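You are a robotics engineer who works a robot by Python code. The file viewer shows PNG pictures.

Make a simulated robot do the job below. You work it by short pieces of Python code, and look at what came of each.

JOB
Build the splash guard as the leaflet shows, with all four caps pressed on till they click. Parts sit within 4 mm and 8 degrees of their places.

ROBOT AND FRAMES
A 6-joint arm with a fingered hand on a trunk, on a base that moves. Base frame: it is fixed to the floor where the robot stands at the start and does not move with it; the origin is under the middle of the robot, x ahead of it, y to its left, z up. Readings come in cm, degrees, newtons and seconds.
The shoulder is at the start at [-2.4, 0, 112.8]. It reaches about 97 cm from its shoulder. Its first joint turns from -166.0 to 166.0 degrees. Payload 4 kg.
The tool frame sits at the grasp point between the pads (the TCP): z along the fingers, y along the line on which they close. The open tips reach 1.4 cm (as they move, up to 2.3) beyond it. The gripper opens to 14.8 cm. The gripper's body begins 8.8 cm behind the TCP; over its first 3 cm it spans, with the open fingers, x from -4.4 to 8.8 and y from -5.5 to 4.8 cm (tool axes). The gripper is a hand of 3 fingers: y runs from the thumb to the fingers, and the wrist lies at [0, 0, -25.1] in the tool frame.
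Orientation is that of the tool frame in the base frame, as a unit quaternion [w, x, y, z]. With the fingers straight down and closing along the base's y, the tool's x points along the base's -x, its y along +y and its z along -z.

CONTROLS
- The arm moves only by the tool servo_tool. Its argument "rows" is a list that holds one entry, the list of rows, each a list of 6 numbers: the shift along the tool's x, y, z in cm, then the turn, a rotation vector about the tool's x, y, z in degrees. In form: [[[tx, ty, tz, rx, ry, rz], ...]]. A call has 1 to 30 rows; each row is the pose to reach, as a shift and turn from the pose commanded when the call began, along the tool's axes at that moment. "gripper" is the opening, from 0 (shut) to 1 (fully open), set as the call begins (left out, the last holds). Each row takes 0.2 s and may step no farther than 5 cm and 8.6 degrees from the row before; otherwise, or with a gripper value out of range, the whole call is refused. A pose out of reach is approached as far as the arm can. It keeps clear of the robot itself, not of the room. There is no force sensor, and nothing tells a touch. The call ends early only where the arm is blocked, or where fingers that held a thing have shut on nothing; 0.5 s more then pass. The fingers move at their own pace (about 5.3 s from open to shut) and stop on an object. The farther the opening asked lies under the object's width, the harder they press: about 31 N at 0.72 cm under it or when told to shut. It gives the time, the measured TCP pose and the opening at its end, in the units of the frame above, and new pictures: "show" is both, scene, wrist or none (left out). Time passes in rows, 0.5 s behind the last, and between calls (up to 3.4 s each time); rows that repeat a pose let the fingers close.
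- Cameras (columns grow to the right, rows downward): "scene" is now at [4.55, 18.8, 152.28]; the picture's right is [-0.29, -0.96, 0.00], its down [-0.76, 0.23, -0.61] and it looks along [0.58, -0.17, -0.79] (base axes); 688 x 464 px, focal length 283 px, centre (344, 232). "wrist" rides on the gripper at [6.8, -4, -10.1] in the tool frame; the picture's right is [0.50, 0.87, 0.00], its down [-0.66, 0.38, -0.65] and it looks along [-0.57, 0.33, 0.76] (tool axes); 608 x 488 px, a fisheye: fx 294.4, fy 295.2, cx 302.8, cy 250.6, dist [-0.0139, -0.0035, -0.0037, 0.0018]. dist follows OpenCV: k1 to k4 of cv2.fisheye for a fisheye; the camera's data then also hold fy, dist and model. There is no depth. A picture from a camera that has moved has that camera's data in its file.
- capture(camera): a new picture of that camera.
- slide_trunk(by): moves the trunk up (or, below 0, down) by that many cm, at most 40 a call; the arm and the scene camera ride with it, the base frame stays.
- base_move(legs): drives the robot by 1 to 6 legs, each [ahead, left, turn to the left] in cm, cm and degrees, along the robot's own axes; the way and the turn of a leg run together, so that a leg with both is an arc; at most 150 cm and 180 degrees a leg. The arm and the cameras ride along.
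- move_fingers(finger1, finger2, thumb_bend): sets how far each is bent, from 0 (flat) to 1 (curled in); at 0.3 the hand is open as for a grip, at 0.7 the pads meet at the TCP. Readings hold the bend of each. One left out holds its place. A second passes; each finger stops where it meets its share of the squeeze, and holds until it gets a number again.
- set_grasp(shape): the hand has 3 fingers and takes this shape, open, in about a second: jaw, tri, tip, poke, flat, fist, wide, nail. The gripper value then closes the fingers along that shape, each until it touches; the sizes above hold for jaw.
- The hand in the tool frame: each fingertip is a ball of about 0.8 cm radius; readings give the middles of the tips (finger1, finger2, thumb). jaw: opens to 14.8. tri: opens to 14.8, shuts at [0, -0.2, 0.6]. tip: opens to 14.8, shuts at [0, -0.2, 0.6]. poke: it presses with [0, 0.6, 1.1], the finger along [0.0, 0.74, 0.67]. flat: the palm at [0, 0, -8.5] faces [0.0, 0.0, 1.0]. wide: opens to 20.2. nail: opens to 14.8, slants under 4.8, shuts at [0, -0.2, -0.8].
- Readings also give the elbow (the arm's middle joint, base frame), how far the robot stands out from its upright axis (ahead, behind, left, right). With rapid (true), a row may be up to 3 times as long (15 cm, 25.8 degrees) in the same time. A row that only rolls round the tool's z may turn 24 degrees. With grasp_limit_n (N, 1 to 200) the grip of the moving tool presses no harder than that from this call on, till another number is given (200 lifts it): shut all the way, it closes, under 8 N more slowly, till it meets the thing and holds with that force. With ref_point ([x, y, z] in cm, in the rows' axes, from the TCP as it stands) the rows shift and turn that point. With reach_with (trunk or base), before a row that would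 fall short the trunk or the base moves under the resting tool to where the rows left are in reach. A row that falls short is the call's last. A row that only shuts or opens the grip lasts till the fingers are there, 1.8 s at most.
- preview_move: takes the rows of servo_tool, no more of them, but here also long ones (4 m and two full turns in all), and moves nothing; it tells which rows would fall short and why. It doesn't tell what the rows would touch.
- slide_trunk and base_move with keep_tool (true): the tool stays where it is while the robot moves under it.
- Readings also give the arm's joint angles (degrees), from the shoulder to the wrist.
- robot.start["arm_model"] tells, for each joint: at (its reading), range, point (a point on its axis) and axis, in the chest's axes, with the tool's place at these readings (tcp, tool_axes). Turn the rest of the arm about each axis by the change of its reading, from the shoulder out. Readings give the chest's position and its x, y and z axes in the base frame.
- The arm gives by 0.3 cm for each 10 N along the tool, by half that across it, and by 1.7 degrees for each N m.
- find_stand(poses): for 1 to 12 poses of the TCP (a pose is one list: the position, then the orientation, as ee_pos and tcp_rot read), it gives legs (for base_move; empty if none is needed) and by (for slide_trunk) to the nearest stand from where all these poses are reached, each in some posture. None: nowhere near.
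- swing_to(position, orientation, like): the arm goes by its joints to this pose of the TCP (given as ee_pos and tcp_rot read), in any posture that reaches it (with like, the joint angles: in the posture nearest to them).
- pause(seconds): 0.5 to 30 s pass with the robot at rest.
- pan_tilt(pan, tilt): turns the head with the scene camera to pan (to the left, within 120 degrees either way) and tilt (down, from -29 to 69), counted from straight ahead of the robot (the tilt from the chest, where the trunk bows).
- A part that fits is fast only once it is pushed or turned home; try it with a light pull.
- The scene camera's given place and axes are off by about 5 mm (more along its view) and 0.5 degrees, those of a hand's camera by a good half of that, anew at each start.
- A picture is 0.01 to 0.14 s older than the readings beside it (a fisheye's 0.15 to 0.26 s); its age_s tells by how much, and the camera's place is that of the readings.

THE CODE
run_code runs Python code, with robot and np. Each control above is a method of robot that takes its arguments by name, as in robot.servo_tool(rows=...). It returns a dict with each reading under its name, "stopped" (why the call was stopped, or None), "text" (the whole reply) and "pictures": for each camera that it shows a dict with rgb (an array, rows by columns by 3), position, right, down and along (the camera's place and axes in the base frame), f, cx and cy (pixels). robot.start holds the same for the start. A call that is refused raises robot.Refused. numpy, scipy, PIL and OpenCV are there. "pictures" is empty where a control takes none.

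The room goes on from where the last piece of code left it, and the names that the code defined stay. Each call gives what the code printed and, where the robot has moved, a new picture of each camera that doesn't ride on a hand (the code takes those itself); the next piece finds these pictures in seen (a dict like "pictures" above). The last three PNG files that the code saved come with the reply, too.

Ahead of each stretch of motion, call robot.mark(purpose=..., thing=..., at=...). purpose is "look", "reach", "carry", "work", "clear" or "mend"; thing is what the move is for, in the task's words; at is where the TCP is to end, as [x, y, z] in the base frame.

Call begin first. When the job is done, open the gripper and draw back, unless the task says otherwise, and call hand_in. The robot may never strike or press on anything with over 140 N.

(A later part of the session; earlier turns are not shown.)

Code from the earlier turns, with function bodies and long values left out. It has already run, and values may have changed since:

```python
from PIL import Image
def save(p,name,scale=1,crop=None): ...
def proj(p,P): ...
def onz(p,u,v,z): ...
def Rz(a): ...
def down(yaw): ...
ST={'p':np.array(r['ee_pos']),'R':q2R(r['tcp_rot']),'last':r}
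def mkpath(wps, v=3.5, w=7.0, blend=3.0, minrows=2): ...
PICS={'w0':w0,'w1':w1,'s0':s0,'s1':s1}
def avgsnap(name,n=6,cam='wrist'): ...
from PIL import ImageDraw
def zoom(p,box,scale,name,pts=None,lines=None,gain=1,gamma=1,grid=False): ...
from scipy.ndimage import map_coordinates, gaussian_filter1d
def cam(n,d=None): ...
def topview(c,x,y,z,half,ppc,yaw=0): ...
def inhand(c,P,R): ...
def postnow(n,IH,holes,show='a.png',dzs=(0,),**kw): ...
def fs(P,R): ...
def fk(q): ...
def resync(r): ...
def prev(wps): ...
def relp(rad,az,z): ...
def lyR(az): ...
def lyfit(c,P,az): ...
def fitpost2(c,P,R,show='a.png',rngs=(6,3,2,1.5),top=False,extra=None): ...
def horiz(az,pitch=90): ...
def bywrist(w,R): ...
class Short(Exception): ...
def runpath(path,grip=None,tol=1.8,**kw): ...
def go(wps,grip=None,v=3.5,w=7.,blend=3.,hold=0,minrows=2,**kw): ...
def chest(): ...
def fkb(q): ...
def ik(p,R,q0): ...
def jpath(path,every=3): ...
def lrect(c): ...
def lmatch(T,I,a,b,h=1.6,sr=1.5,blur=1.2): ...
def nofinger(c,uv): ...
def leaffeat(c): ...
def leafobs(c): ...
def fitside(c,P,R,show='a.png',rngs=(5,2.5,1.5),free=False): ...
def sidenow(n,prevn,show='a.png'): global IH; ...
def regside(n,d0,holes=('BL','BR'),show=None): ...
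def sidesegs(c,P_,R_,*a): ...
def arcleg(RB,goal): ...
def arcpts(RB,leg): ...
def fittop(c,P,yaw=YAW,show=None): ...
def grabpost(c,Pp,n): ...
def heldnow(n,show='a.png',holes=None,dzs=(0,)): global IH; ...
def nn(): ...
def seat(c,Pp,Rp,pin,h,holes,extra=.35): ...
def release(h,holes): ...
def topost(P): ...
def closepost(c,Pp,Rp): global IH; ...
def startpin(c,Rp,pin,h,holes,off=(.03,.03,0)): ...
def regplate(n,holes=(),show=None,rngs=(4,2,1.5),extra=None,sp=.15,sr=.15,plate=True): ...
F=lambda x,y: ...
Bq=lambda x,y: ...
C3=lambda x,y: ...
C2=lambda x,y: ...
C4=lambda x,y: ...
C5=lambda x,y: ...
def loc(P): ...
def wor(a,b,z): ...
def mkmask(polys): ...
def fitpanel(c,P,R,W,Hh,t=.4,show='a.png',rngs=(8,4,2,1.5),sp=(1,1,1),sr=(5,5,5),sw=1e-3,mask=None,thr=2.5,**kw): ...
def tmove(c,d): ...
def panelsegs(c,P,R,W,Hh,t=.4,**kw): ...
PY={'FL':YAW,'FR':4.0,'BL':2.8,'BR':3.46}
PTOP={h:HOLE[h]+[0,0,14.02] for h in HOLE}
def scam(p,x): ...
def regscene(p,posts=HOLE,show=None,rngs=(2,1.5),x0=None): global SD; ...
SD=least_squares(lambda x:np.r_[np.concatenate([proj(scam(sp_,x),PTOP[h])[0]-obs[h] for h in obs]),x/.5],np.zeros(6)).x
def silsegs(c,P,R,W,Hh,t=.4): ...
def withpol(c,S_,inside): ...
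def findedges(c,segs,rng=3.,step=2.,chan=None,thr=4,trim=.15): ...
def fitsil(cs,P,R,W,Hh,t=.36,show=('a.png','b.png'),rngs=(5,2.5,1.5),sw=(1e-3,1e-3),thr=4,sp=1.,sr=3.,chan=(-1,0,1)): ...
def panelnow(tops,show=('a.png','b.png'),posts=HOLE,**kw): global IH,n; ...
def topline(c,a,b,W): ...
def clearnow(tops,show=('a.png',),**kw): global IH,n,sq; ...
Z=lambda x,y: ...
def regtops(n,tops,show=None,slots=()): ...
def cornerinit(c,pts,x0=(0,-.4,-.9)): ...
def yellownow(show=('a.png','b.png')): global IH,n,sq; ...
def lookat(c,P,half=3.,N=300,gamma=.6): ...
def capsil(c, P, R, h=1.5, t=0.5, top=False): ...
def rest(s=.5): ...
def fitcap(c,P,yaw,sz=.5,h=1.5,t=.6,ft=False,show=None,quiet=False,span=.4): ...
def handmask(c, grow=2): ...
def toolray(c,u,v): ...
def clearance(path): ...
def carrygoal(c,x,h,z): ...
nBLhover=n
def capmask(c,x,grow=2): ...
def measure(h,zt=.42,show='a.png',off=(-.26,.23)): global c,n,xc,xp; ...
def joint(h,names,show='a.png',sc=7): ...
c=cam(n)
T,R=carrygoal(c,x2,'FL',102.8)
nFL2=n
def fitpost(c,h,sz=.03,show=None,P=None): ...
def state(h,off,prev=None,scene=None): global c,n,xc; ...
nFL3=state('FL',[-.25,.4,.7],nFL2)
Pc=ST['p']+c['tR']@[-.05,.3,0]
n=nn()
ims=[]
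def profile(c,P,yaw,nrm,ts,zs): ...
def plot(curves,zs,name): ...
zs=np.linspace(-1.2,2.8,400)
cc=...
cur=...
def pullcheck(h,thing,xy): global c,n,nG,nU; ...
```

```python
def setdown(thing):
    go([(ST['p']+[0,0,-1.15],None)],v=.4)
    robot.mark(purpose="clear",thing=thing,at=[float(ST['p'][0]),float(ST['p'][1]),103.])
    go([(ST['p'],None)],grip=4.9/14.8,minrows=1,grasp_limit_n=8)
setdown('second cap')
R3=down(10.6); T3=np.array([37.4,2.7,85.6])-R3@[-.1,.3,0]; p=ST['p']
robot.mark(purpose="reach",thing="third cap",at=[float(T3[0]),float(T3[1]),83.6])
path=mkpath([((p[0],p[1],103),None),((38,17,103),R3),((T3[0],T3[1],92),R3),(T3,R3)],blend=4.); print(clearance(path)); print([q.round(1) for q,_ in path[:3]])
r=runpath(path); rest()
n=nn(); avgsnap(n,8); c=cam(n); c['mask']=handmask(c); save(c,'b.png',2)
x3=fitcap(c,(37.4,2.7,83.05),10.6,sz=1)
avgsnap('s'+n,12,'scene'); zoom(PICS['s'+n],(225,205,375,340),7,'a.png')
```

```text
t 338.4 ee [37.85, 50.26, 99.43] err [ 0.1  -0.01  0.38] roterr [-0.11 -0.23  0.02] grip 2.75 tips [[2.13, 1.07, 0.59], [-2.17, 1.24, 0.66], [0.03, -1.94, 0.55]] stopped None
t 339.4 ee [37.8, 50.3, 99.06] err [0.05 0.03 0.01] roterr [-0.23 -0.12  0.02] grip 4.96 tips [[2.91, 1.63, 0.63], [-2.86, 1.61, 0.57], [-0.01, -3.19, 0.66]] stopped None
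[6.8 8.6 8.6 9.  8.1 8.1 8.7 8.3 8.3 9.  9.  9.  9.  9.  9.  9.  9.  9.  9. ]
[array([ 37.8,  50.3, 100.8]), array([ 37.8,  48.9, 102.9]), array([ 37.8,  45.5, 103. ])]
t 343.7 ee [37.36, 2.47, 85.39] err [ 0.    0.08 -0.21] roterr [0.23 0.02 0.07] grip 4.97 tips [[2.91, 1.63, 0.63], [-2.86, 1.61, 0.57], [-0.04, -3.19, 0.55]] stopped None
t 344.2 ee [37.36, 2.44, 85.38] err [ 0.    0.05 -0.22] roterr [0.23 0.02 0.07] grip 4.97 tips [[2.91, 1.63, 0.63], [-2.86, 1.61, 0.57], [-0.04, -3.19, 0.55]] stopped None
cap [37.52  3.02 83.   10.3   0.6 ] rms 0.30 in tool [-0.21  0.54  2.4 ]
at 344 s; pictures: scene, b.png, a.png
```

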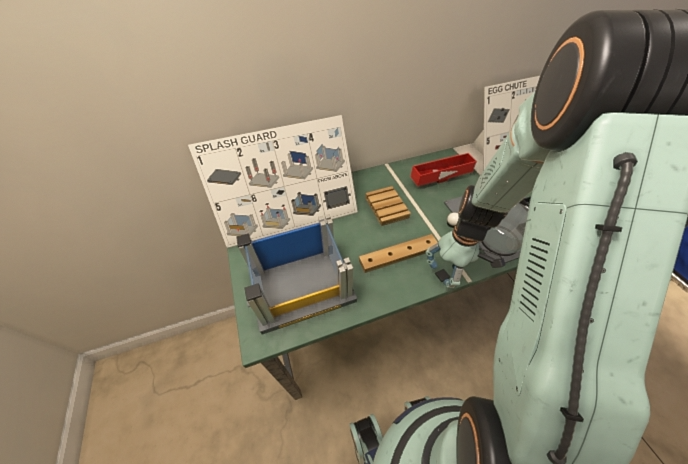

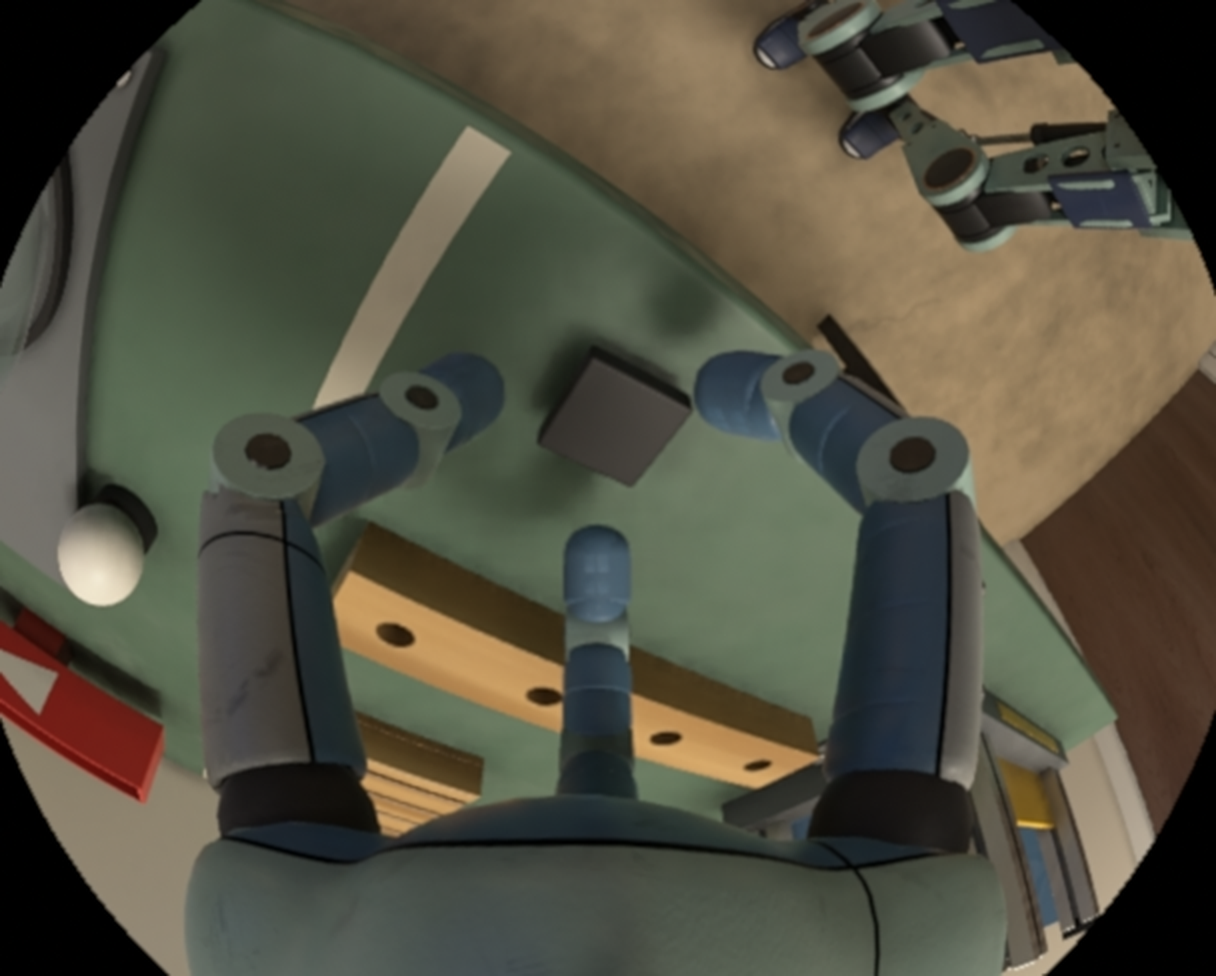

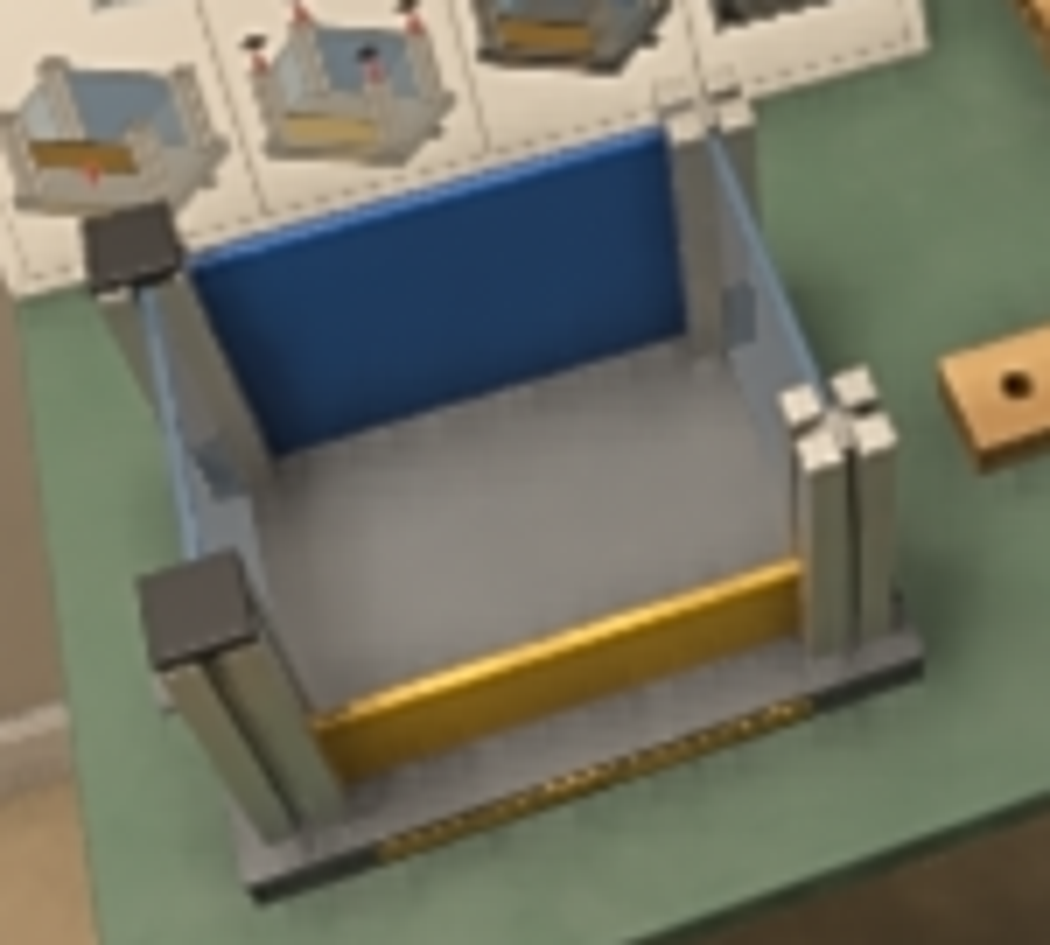

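```python
r=go([(tmove(c,[0,.15,1.85]),None)],v=.8)
r=go([(ST['p'],None)],grip=0,minrows=1,grasp_limit_n=8); rest()
n=nn(); avgsnap(n,6); c=cam(n); c['mask']=handmask(c)
x3=fitcap(c,x3[:3],x3[3],t=.6,sz=1,show='c.png'); o3=c['tR'].T@(x3[:3]-c['tp'])
assert 2.55<r['grip_width']<3.3 and abs(o3[0]+.2)<.3 and abs(o3[1]-.35)<.3 and o3[2]<.85
T,R=carrygoal(c,x3,'BR',102.8); p=ST['p']
robot.mark(purpose="carry",thing="third cap",at=[float(T[0]),float(T[1]),99.3])
path=mkpath([(p+[0,0,9],None),((47,19,104.2),R),((T[0]-1.5,T[1]-3,104.),R),(T,R)],blend=5); path=[(p+[0,0,.6],ST['R'])]+path; print(clearance(path))
r=runpath(path); rest()
measure('BR',zt=o3[2]-.03,off=o3[:2]); nBRh=n; save(c,'b.png',2)
```

```text
t 345.2 ee [37.32, 2.47, 83.68] err [-0.01 -0.07 -0.07] roterr [0.23 0.02 0.07] grip 4.97 tips [[2.91, 1.63, 0.63], [-2.86, 1.61, 0.57], [-0.04, -3.19, 0.55]] stopped None
t 347.1 ee [37.3, 2.48, 83.68] err [-0.03 -0.06 -0.07] roterr [0.23 0.02 0.07] grip 2.72 tips [[1.98, 1.0, 0.64], [-2.15, 1.14, 0.49], [0.0, -1.71, 0.49]] stopped None
t 347.6 ee [37.3, 2.48, 83.68] err [-0.03 -0.06 -0.07] roterr [0.23 0.02 0.07] grip 2.73 tips [[1.98, 1.0, 0.64], [-2.05, 1.16, 0.63], [0.0, -1.71, 0.49]] stopped None
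cap [36.88  1.98 84.77 10.71  0.6 ] rms 0.17 in tool [ 0.56 -0.41 -1.07]
Traceback (most recent call last):
  File "code163", line 5, in <module>
    assert 2.55<r['grip_width']<3.3 and abs(o3[0]+.2)<.3 and abs(o3[1]-.35)<.3 and o3[2]<.85
           ^^^^^^^^^^^^^^^^^^^^^^^^^^^^^^^^^^^^^^^^^^^^^^^^^^^^^^^^^^^^^^^^^^^^^^^^^^^^^^^^^
AssertionError
at 348 s; pictures: scene, c.png
```

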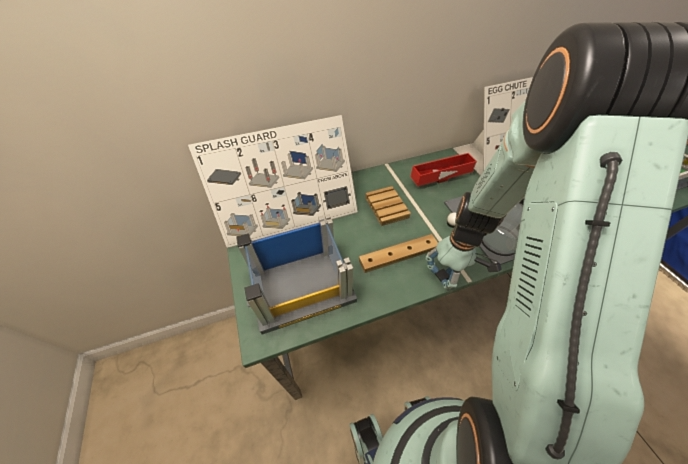

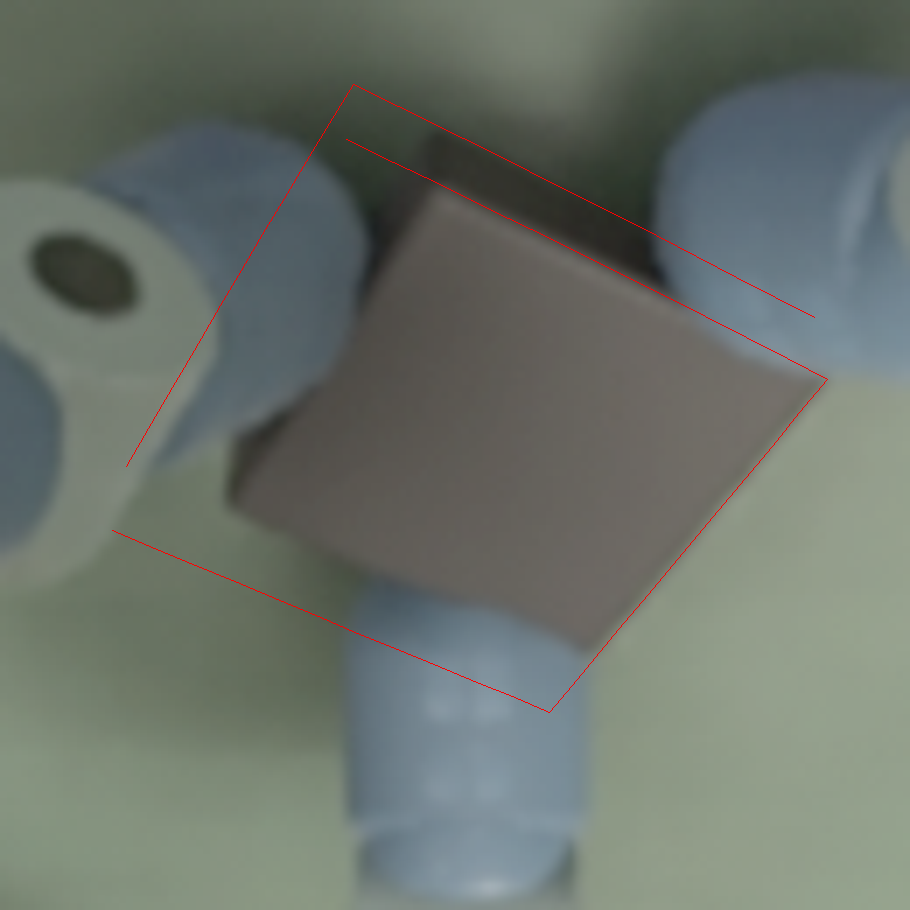

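```python
x3=fitcap(c,c['tp']+c['tR']@[-.25,.45,.68],10.6,sz=.002,span=.15); o3=c['tR'].T@(x3[:3]-c['tp'])
assert abs(o3[0]+.2)<.3 and abs(o3[1]-.35)<.3
T,R=carrygoal(c,x3,'BR',102.8); p=ST['p']
robot.mark(purpose="carry",thing="third cap",at=[float(T[0]),float(T[1]),99.3])
path=mkpath([(p+[0,0,9],None),((47,19,104.2),R),((T[0]-1.5,T[1]-3,104.),R),(T,R)],blend=5); path=[(p+[0,0,.6],ST['R'])]+path; print(clearance(path))
r=runpath(path); rest()
measure('BR',zt=.68,off=o3[:2]); nBRh=n; save(c,'b.png',2)
```

```text
cap [37.61  3.08 83.02 10.62  0.6 ] rms 0.29 in tool [-0.37  0.52  0.68]
[9.  9.  9.  9.  9.  9.  9.  9.  9.  9.  9.  9.  9.  8.7 8.5]
t 351.2 ee [52.75, 30.92, 102.61] err [-0.17  0.08 -0.19] roterr [ 0.11  0.   -0.  ] grip 2.58 tips [[2.08, 1.16, 0.52], [-2.07, 1.21, 0.56], [0.0, -1.71, 0.49]] stopped None
t 351.7 ee [52.74, 30.9, 102.62] err [-0.18  0.06 -0.18] roterr [ 0.23 -0.11  0.11] grip 2.56 tips [[2.08, 1.16, 0.52], [-2.07, 1.21, 0.56], [0.0, -1.71, 0.49]] stopped None
cap [ 53.05  31.46 101.94   3.77   0.6 ] rms 0.23 in tool [-0.31  0.55  0.69]
cap [ 53.05  31.46 101.95   3.72   0.6 ] rms 0.23 in tool [-0.31  0.54  0.68]
post [53.21 31.5  98.01  2.67] rms 0.34 vs map [-0.04  0.12  0.01]
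post-cap [ 0.16  0.05 -3.94 -1.05]
at 352 s; pictures: scene, a.png, b.png
```

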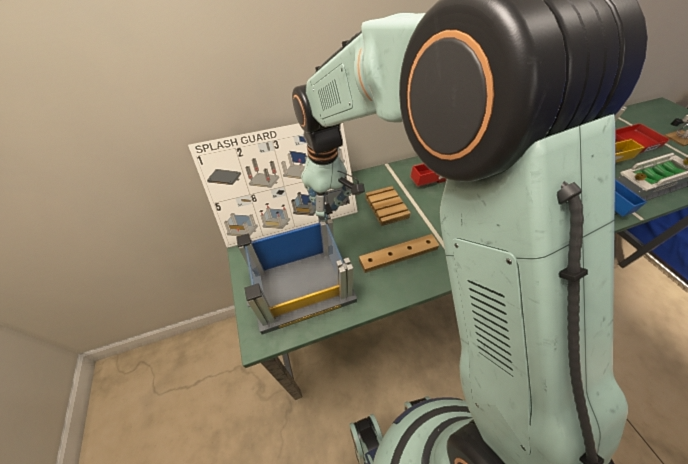

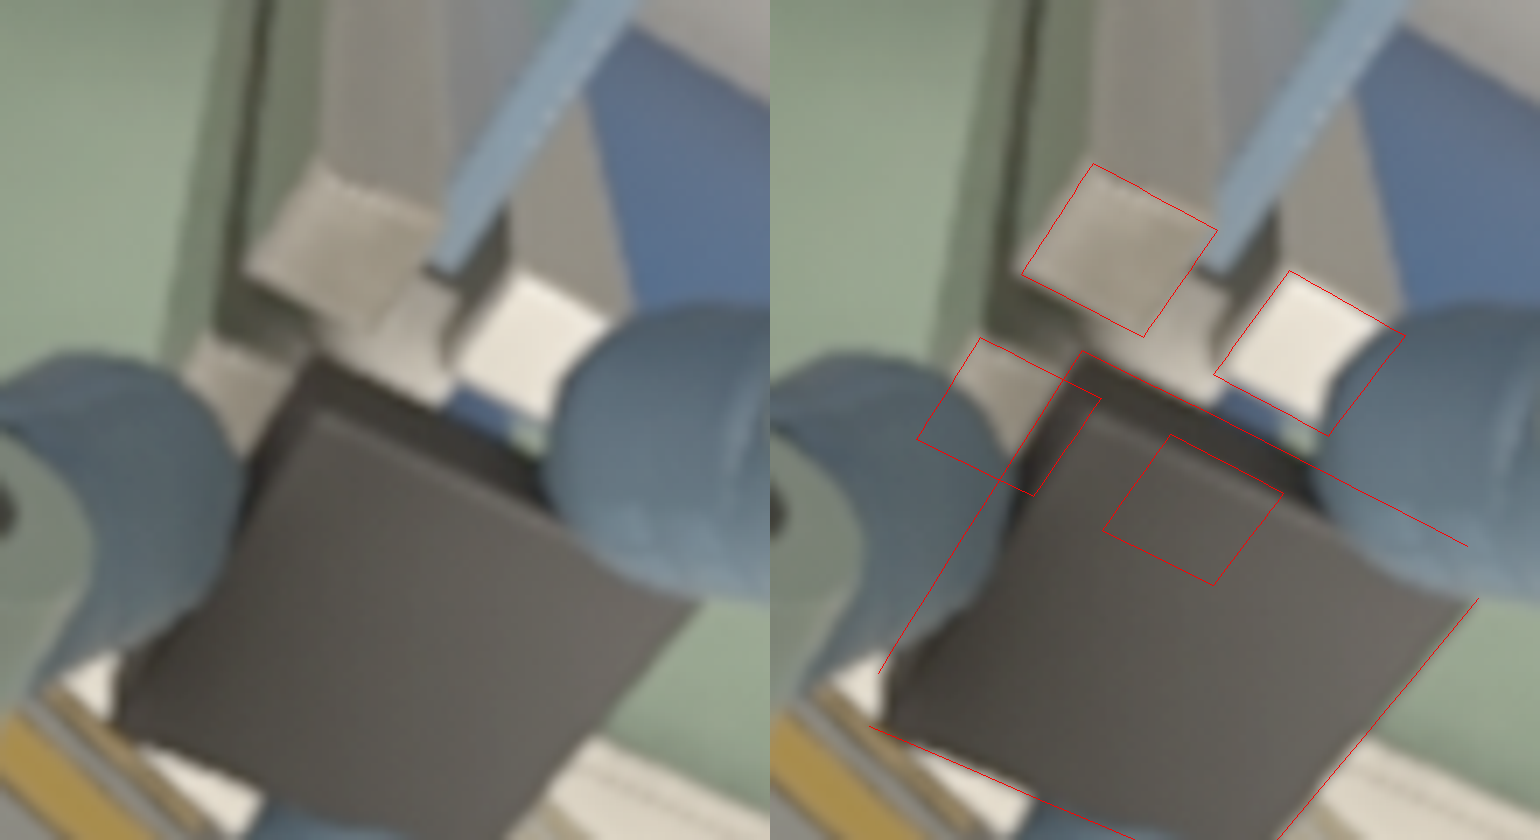

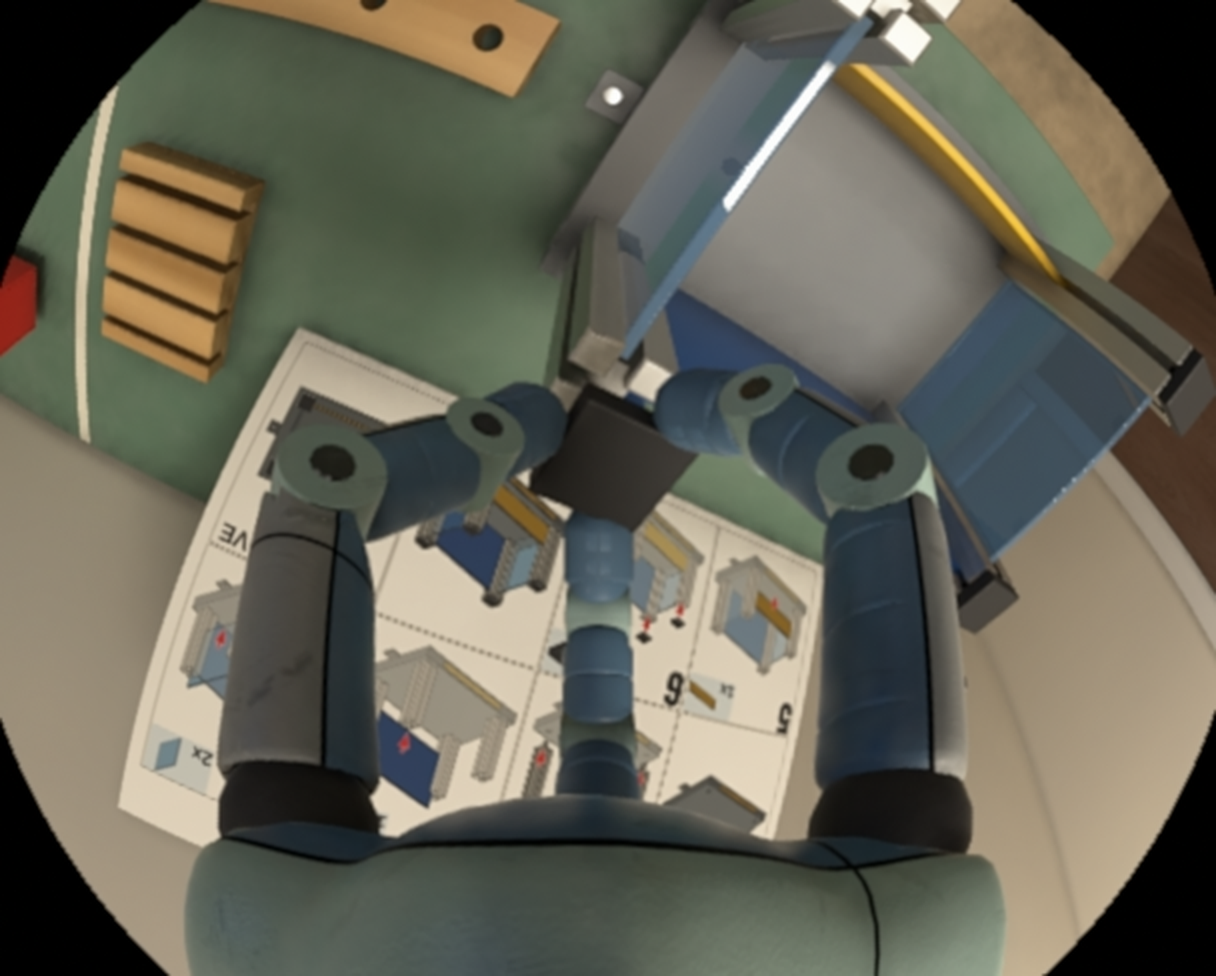

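```python
r=go([(ST['p']+[.05,.05,-2.5],Rz(-.8)@ST['R'])],v=1.0); rest()
measure('BR',zt=.68,off=(-.31,.54)); nBR2=n
Image.fromarray(np.hstack([lookat(c,PTOP[h]+[0,0,.3],half=3,N=750,gamma=.7) for h in('FL','BL')])).save('b.png')
```

```text
t 353.0 ee [53.02, 31.02, 100.19] err [ 0.05  0.13 -0.11] roterr [ 0.23 -0.11  0.11] grip 2.63 tips [[2.08, 1.16, 0.52], [-2.09, 1.23, 0.53], [0.0, -1.71, 0.49]] stopped None
t 353.5 ee [53.01, 31.02, 100.2] err [ 0.04  0.13 -0.1 ] roterr [ 0.23 -0.11  0.11] grip 2.63 tips [[2.08, 1.16, 0.52], [-2.09, 1.23, 0.53], [0.0, -1.71, 0.49]] stopped None
cap [53.2  31.52 99.59  2.83  0.6 ] rms 0.27 in tool [-0.25  0.5   0.59]
cap [53.25 31.57 99.5   2.98  0.6 ] rms 0.29 in tool [-0.31  0.55  0.68]
post [53.23 31.13 97.99  3.85] rms 0.35 vs map [-0.02 -0.25 -0.01]
post-cap [-0.03 -0.44 -1.51  0.87]
at 353 s; pictures: scene, a.png, b.png
```

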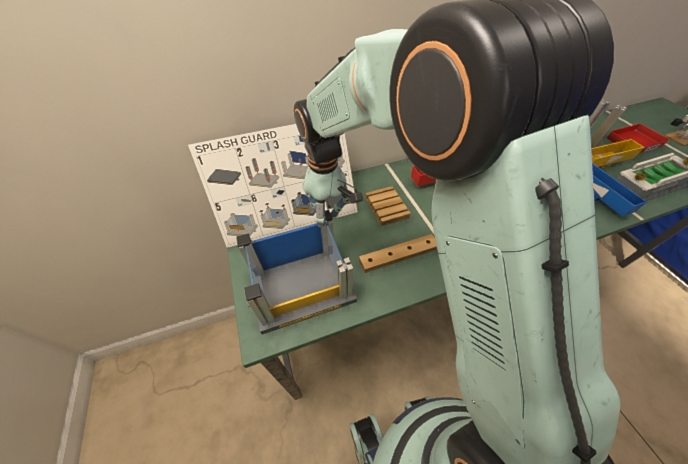

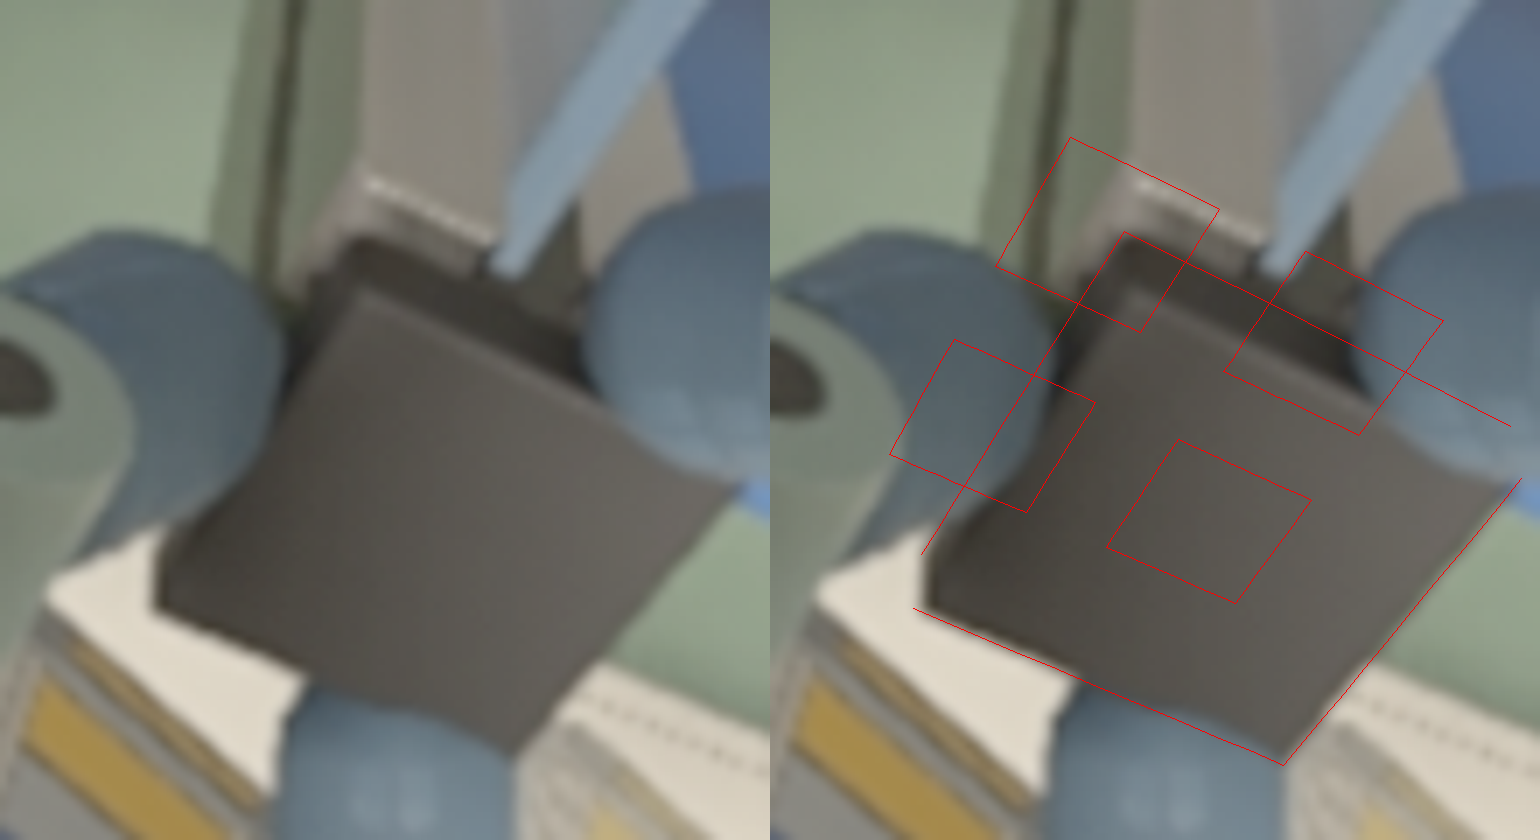

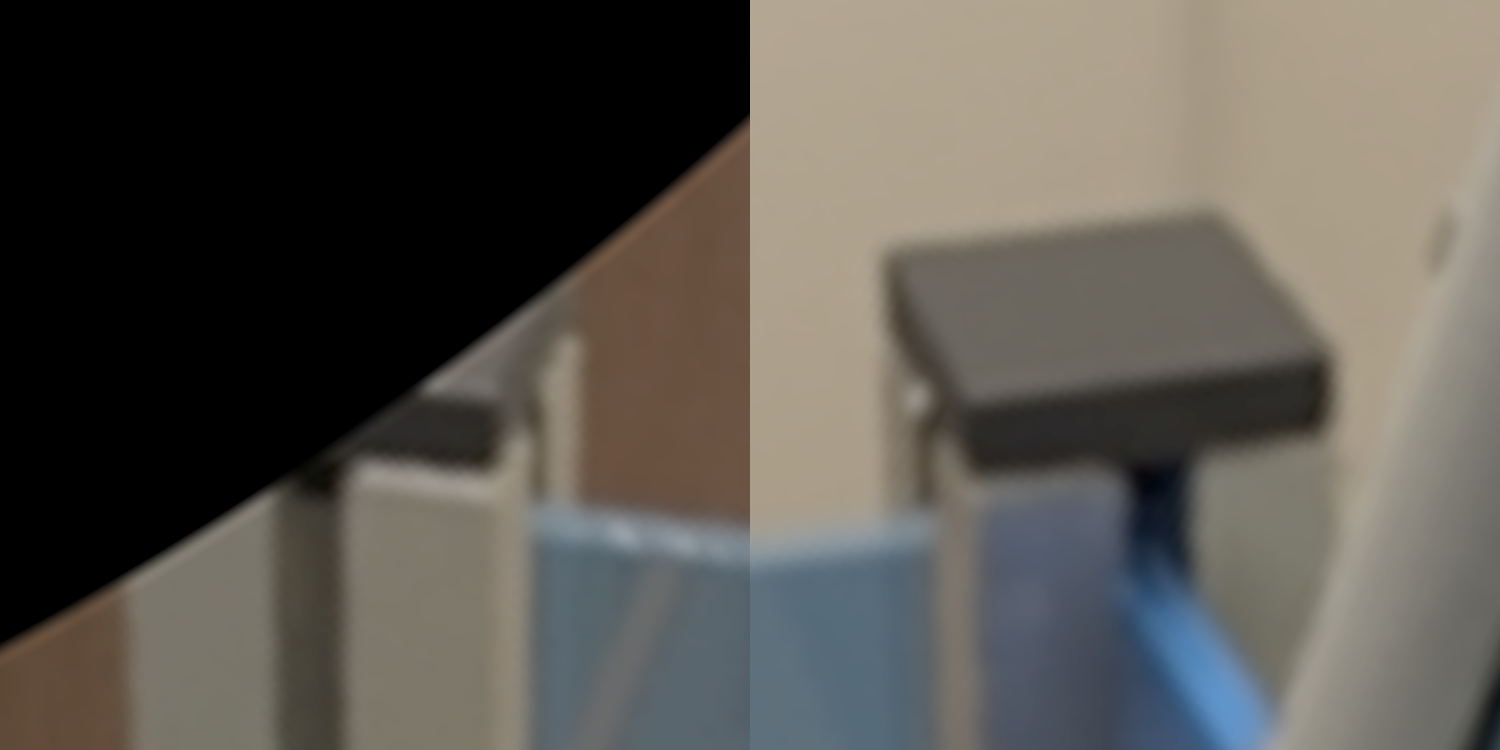

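```python
p=ST['p']; r=go([(p+[0,-.05,-.2],None),(p+[0,-.05,-1.05],None)],v=.3); rest()
nBR3=state('BR',[-.3,.5,.65],nBR2)
```

```text
t 354.6 ee [53.0, 31.02, 99.28] err [0.03 0.18 0.03] roterr [ 0.23 -0.22 -0.  ] grip 2.63 tips [[2.08, 1.16, 0.52], [-2.09, 1.23, 0.53], [0.0, -1.71, 0.49]] stopped None
t 355.1 ee [53.0, 31.02, 99.28] err [0.03 0.18 0.03] roterr [ 0.35 -0.11 -0.  ] grip 2.7 tips [[2.08, 1.16, 0.52], [-2.09, 1.23, 0.53], [0.0, -1.71, 0.49]] stopped None
reg [ 0.13 -0.11 -0.07  0.02 -0.02 -0.01] leaf 8 rms 0.00 tcp [53.14 30.9  99.22]
cap [53.35 31.41 98.73  2.82  0.6 ] rms 0.30 in tool [-0.23  0.5   0.49]
cap-map [0.09 0.03 0.73]
at 355 s; pictures: scene, a.png
```

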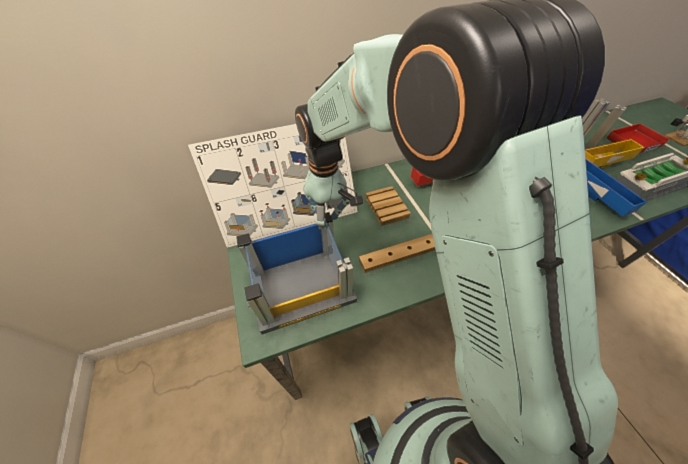

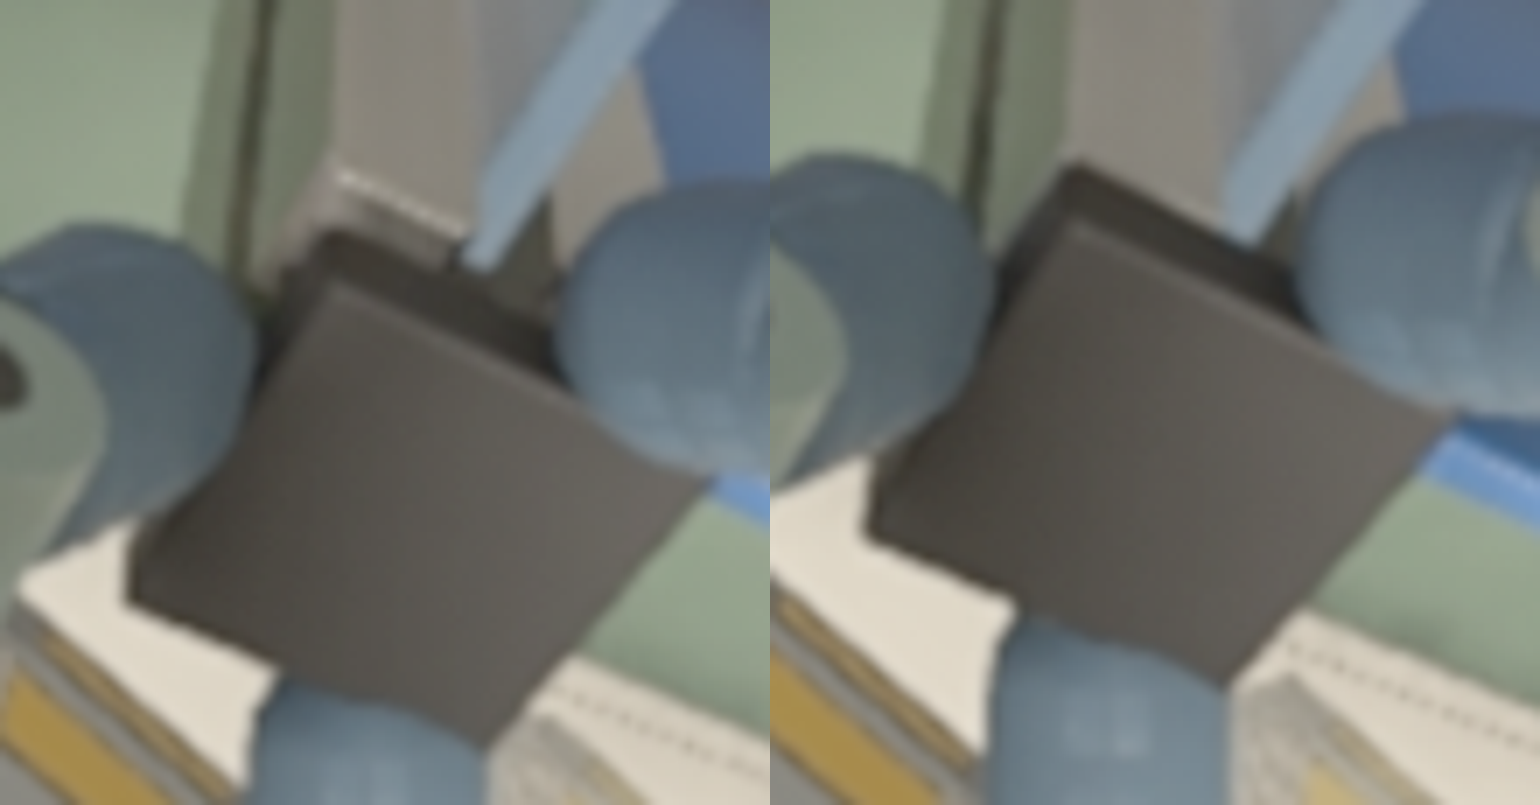

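```python
def press(thing,off):
    global Pc
    Pc=ST['p']+ST['R']@np.array([*off,0.])
    robot.mark(purpose="work",thing=thing,at=[float(Pc[0]),float(Pc[1]),100.5])
    go([(ST['p'],None)],grip=4.4/14.8,minrows=1)
    go([(ST['p']+[0,0,1.6],None),(np.r_[Pc[:2],101.4],None)],v=.9,blend=.3)
    go([(ST['p'],None)],grip=0,minrows=1,grasp_limit_n=200)
    return go([(np.r_[Pc[:2],98.9],None)],v=.45,tol=2.6)
def pullcheck(h,thing,xy,z=99.7):
    global n,c,nG,nU
    robot.mark(purpose="work",thing=thing,at=[float(xy[0]),float(xy[1]),z+.8])
    go([(np.r_[ST['p'][:2],101.3],None)],v=1.)
    go([(ST['p'],None)],grip=5./14.8,minrows=1)
    go([(np.r_[xy,100.8],None),(np.r_[xy,z],None)],v=.8)
    go([(ST['p'],None)],grip=0,minrows=1,grasp_limit_n=4); rest()
    nG=n=nn(); avgsnap(n,6); avgsnap('s'+n,8,'scene')
    go([(ST['p']+[0,0,.85],None)],v=.3); rest()
    nU=n=nn(); avgsnap(n,6); avgsnap('s'+n,8,'scene')
    Image.fromarray(np.hstack([np.array(zoom(PICS[m],(235,80,365,280),5,None,gamma=.6)) for m in (nG,nU)])).save('a.png')
    u=np.ravel(proj(PICS['s'+n],PTOP[h]-[0,0,6])).astype(int)
    Image.fromarray(np.hstack([np.array(zoom(PICS['s'+m],(u[0]-35,u[1]-42,u[0]+35,u[1]+38),10,None,gamma=.7)) for m in (nG,nU)])).save('b.png')
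    for m in (nG,nU):
        c=cam(m); c['mask']=handmask(c); fitcap(c,c['tp']+c['tR']@[-.2,.25,1.0],PY[h],sz=2,span=.2)
r=press('third cap',(-.05,.35))
pullcheck('BR','third cap',Pc[:2]+[0,-.05])
```

```text
t 356.3 ee [53.0, 30.9, 99.13] err [ 0.03  0.06 -0.12] roterr [ 0.23 -0.11 -0.  ] grip 4.53 tips [[2.67, 1.47, 0.57], [-2.47, 1.46, 0.69], [-0.01, -2.93, 0.48]] stopped None
t 357.4 ee [53.04, 31.31, 101.22] err [ 0.04  0.12 -0.18] roterr [ 0.23 -0.11 -0.  ] grip 4.51 tips [[2.67, 1.47, 0.57], [-2.47, 1.46, 0.69], [-0.01, -2.93, 0.48]] stopped None
t 359.7 ee [53.05, 31.3, 101.2] err [ 0.05  0.11 -0.2 ] roterr [ 0.23 -0.11 -0.  ] grip 0.01 tips [[0.6, 0.37, 0.72], [-0.68, 0.42, 0.73], [0.04, -0.76, 0.75]] stopped None
t 361.5 ee [53.05, 31.18, 100.61] err [ 0.05 -0.01  1.71] roterr [ 0.14 -0.91 -0.12] grip 0.01 tips [[0.57, 0.31, 0.51], [-0.49, 0.29, 0.51], [0.06, -0.58, 0.55]] stopped None
t 362.7 ee [53.06, 31.33, 101.24] err [ 0.06  0.14 -0.06] roterr [ 0.12 -0.11 -0.12] grip 0.01 tips [[0.49, 0.27, 0.64], [-0.44, 0.27, 0.6], [-0.03, -0.5, 0.57]] stopped None
t 363.7 ee [53.06, 31.33, 101.23] err [ 0.06  0.14 -0.07] roterr [ 0.12 -0.11 -0.12] grip 5.15 tips [[2.96, 1.77, 0.52], [-3.03, 1.59, 0.62], [0.0, -3.46, 0.65]] stopped None
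t 364.7 ee [53.04, 31.28, 99.65] err [ 0.04  0.14 -0.05] roterr [ 0.12 -0.11 -0.12] grip 5.02 tips [[2.92, 1.72, 0.59], [-2.87, 1.75, 0.55], [-0.01, -3.35, 0.61]] stopped None
t 366.4 ee [53.04, 31.28, 99.65] err [ 0.04  0.14 -0.05] roterr [ 0.12 -0.11 -0.12] grip 2.81 tips [[2.16, 1.04, 0.6], [-2.12, 1.25, 0.58], [0.11, -2.02, 0.6]] stopped None
t 366.9 ee [53.04, 31.29, 99.66] err [ 0.04  0.15 -0.04] roterr [ 0.12 -0.11 -0.12] grip 2.74 tips [[2.16, 1.04, 0.6], [-2.12, 1.25, 0.58], [0.11, -2.02, 0.6]] stopped None
t 368.1 ee [53.02, 31.21, 100.51] err [ 0.02  0.07 -0.04] roterr [ 0.23 -0.11 -0.  ] grip 2.74 tips [[2.16, 1.04, 0.6], [-2.12, 1.25, 0.58], [0.11, -2.02, 0.6]] stopped None
t 368.6 ee [53.02, 31.21, 100.5] err [ 0.02  0.07 -0.05] roterr [ 0.12 -0.11 -0.  ] grip 2.74 tips [[2.16, 1.04, 0.6], [-2.12, 1.25, 0.58], [0.11, -2.02, 0.6]] stopped None
cap [53.22 31.57 98.84  3.4   0.6 ] rms 0.29 in tool [-0.19  0.27  0.79]
cap [53.25 31.42 99.72  2.67  0.6 ] rms 0.30 in tool [-0.22  0.29  0.83]
at 369 s; pictures: scene, a.png, b.png
```

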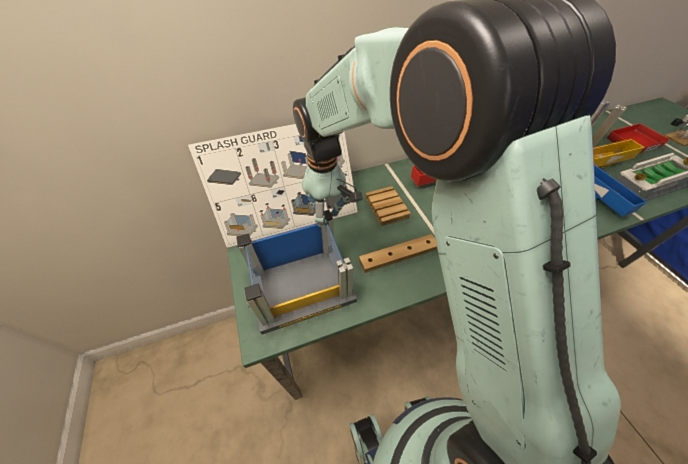

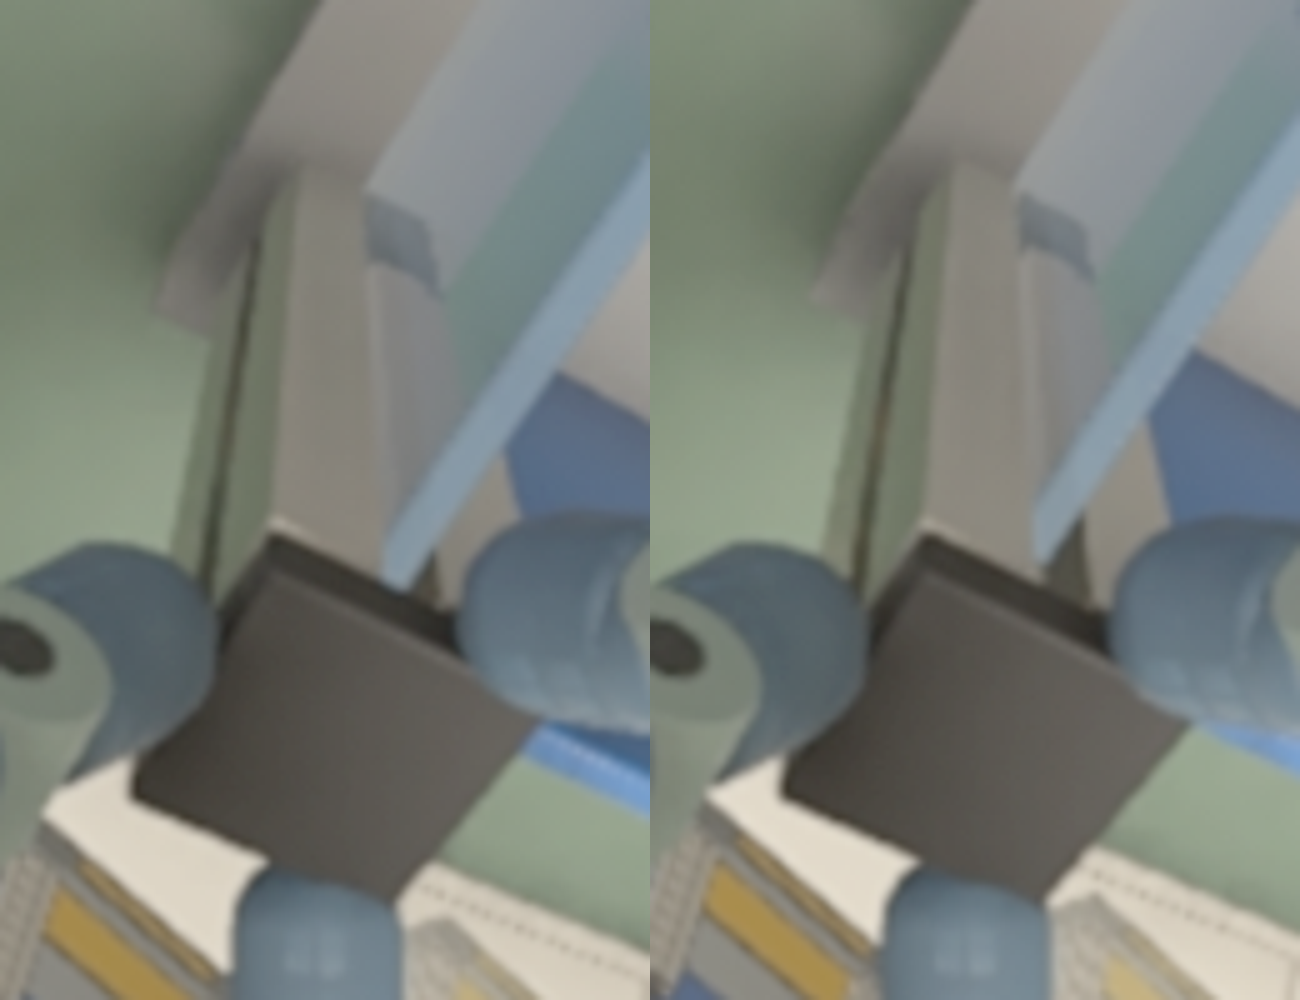

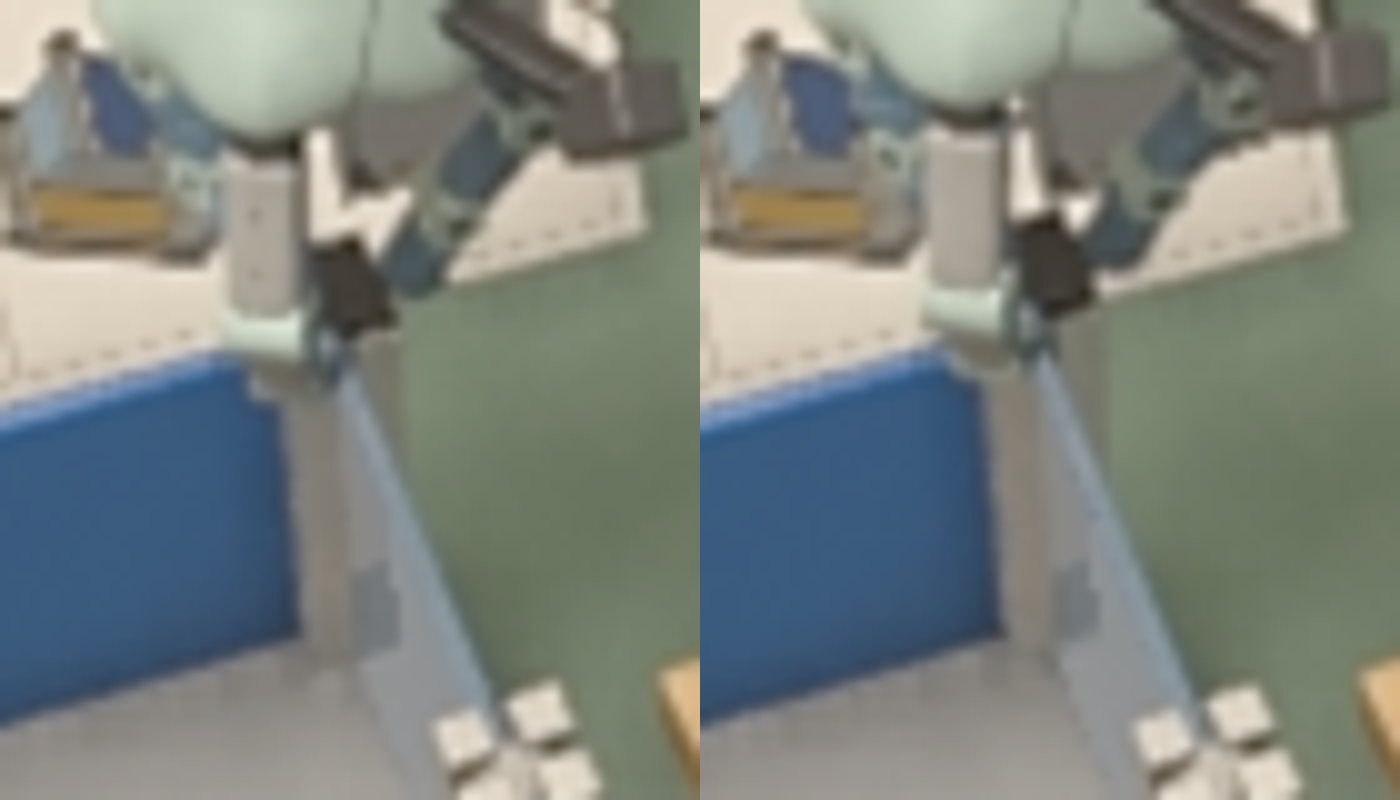

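```python
setdown('third cap')
p=ST['p']; r=go([((p[0],p[1],103),None),((p[0]-4,p[1]-6,106),None)])
n=nn(); avgsnap(n,6); avgsnap('s'+n,10,'scene'); save(PICS['s'+n],'b.png',2)
s0=PICS['s0']; s1=PICS['s'+nBLhover]
print(onz(s0,986/2,384/2,83.2),onz(s1,470+414/5,60+632/5,83.2),onz(scam(s1,SD),470+414/5,60+632/5,83.2))
q=scam(s1,SD); U=lambda a,b:(470+a/5,60+b/5)
for nm,uv,z in [('trough near-left bottom',(765,783),84),('trough far-left bottom',(487,565),84),('trough socket',(625,700),82),('short post foot',(365,548),82),('long post foot',(440,530),82),('socket',(300,715),85),('plate corner',(495,897),82.5),('leaflet L',(68,583),82),('tape end',(860,797),82)]: print(nm,onz(q,*U(*uv),z))
im=topview(q,55,-50,83,30,15); (im if isinstance(im,Image.Image) else Image.fromarray(im)).save('a.png')
```

```text
t 369.9 ee [53.05, 31.3, 99.57] err [0.05 0.16 0.17] roterr [ 0.12 -0.11 -0.  ] grip 2.79 tips [[2.01, 1.1, 0.65], [-2.12, 1.25, 0.58], [0.07, -2.0, 0.57]] stopped None
t 371.1 ee [53.09, 31.12, 99.31] err [ 0.09 -0.02 -0.09] roterr [ 0.12 -0.11 -0.  ] grip 4.92 tips [[2.84, 1.61, 0.55], [-2.94, 1.57, 0.57], [-0.02, -3.14, 0.66]] stopped None
t 372.5 ee [49.17, 24.97, 106.04] err [ 0.17 -0.17  0.04] roterr [ 0.35 -0.11 -0.  ] grip 4.93 tips [[2.84, 1.61, 0.55], [-2.75, 1.49, 0.55], [-0.02, -3.14, 0.66]] stopped None
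[ 56.98 -50.53  83.2 ] [ 57.05 -50.43  83.2 ] [ 57.67 -49.42  83.2 ]
trough near-left bottom [ 39.58 -59.48  84.  ]
trough far-left bottom [ 61.33 -58.12  84.  ]
trough socket [ 49.   -59.73  82.  ]
short post foot [ 67.06 -53.85  82.  ]
long post foot [ 67.17 -60.56  82.  ]
socket [ 52.05 -34.82  85.  ]
plate corner [ 37.71 -38.82  82.5 ]
leaflet L [ 70.   -30.81  82.  ]
tape end [ 37.9  -67.07  82.  ]
at 373 s; pictures: scene, b.png, a.png
```

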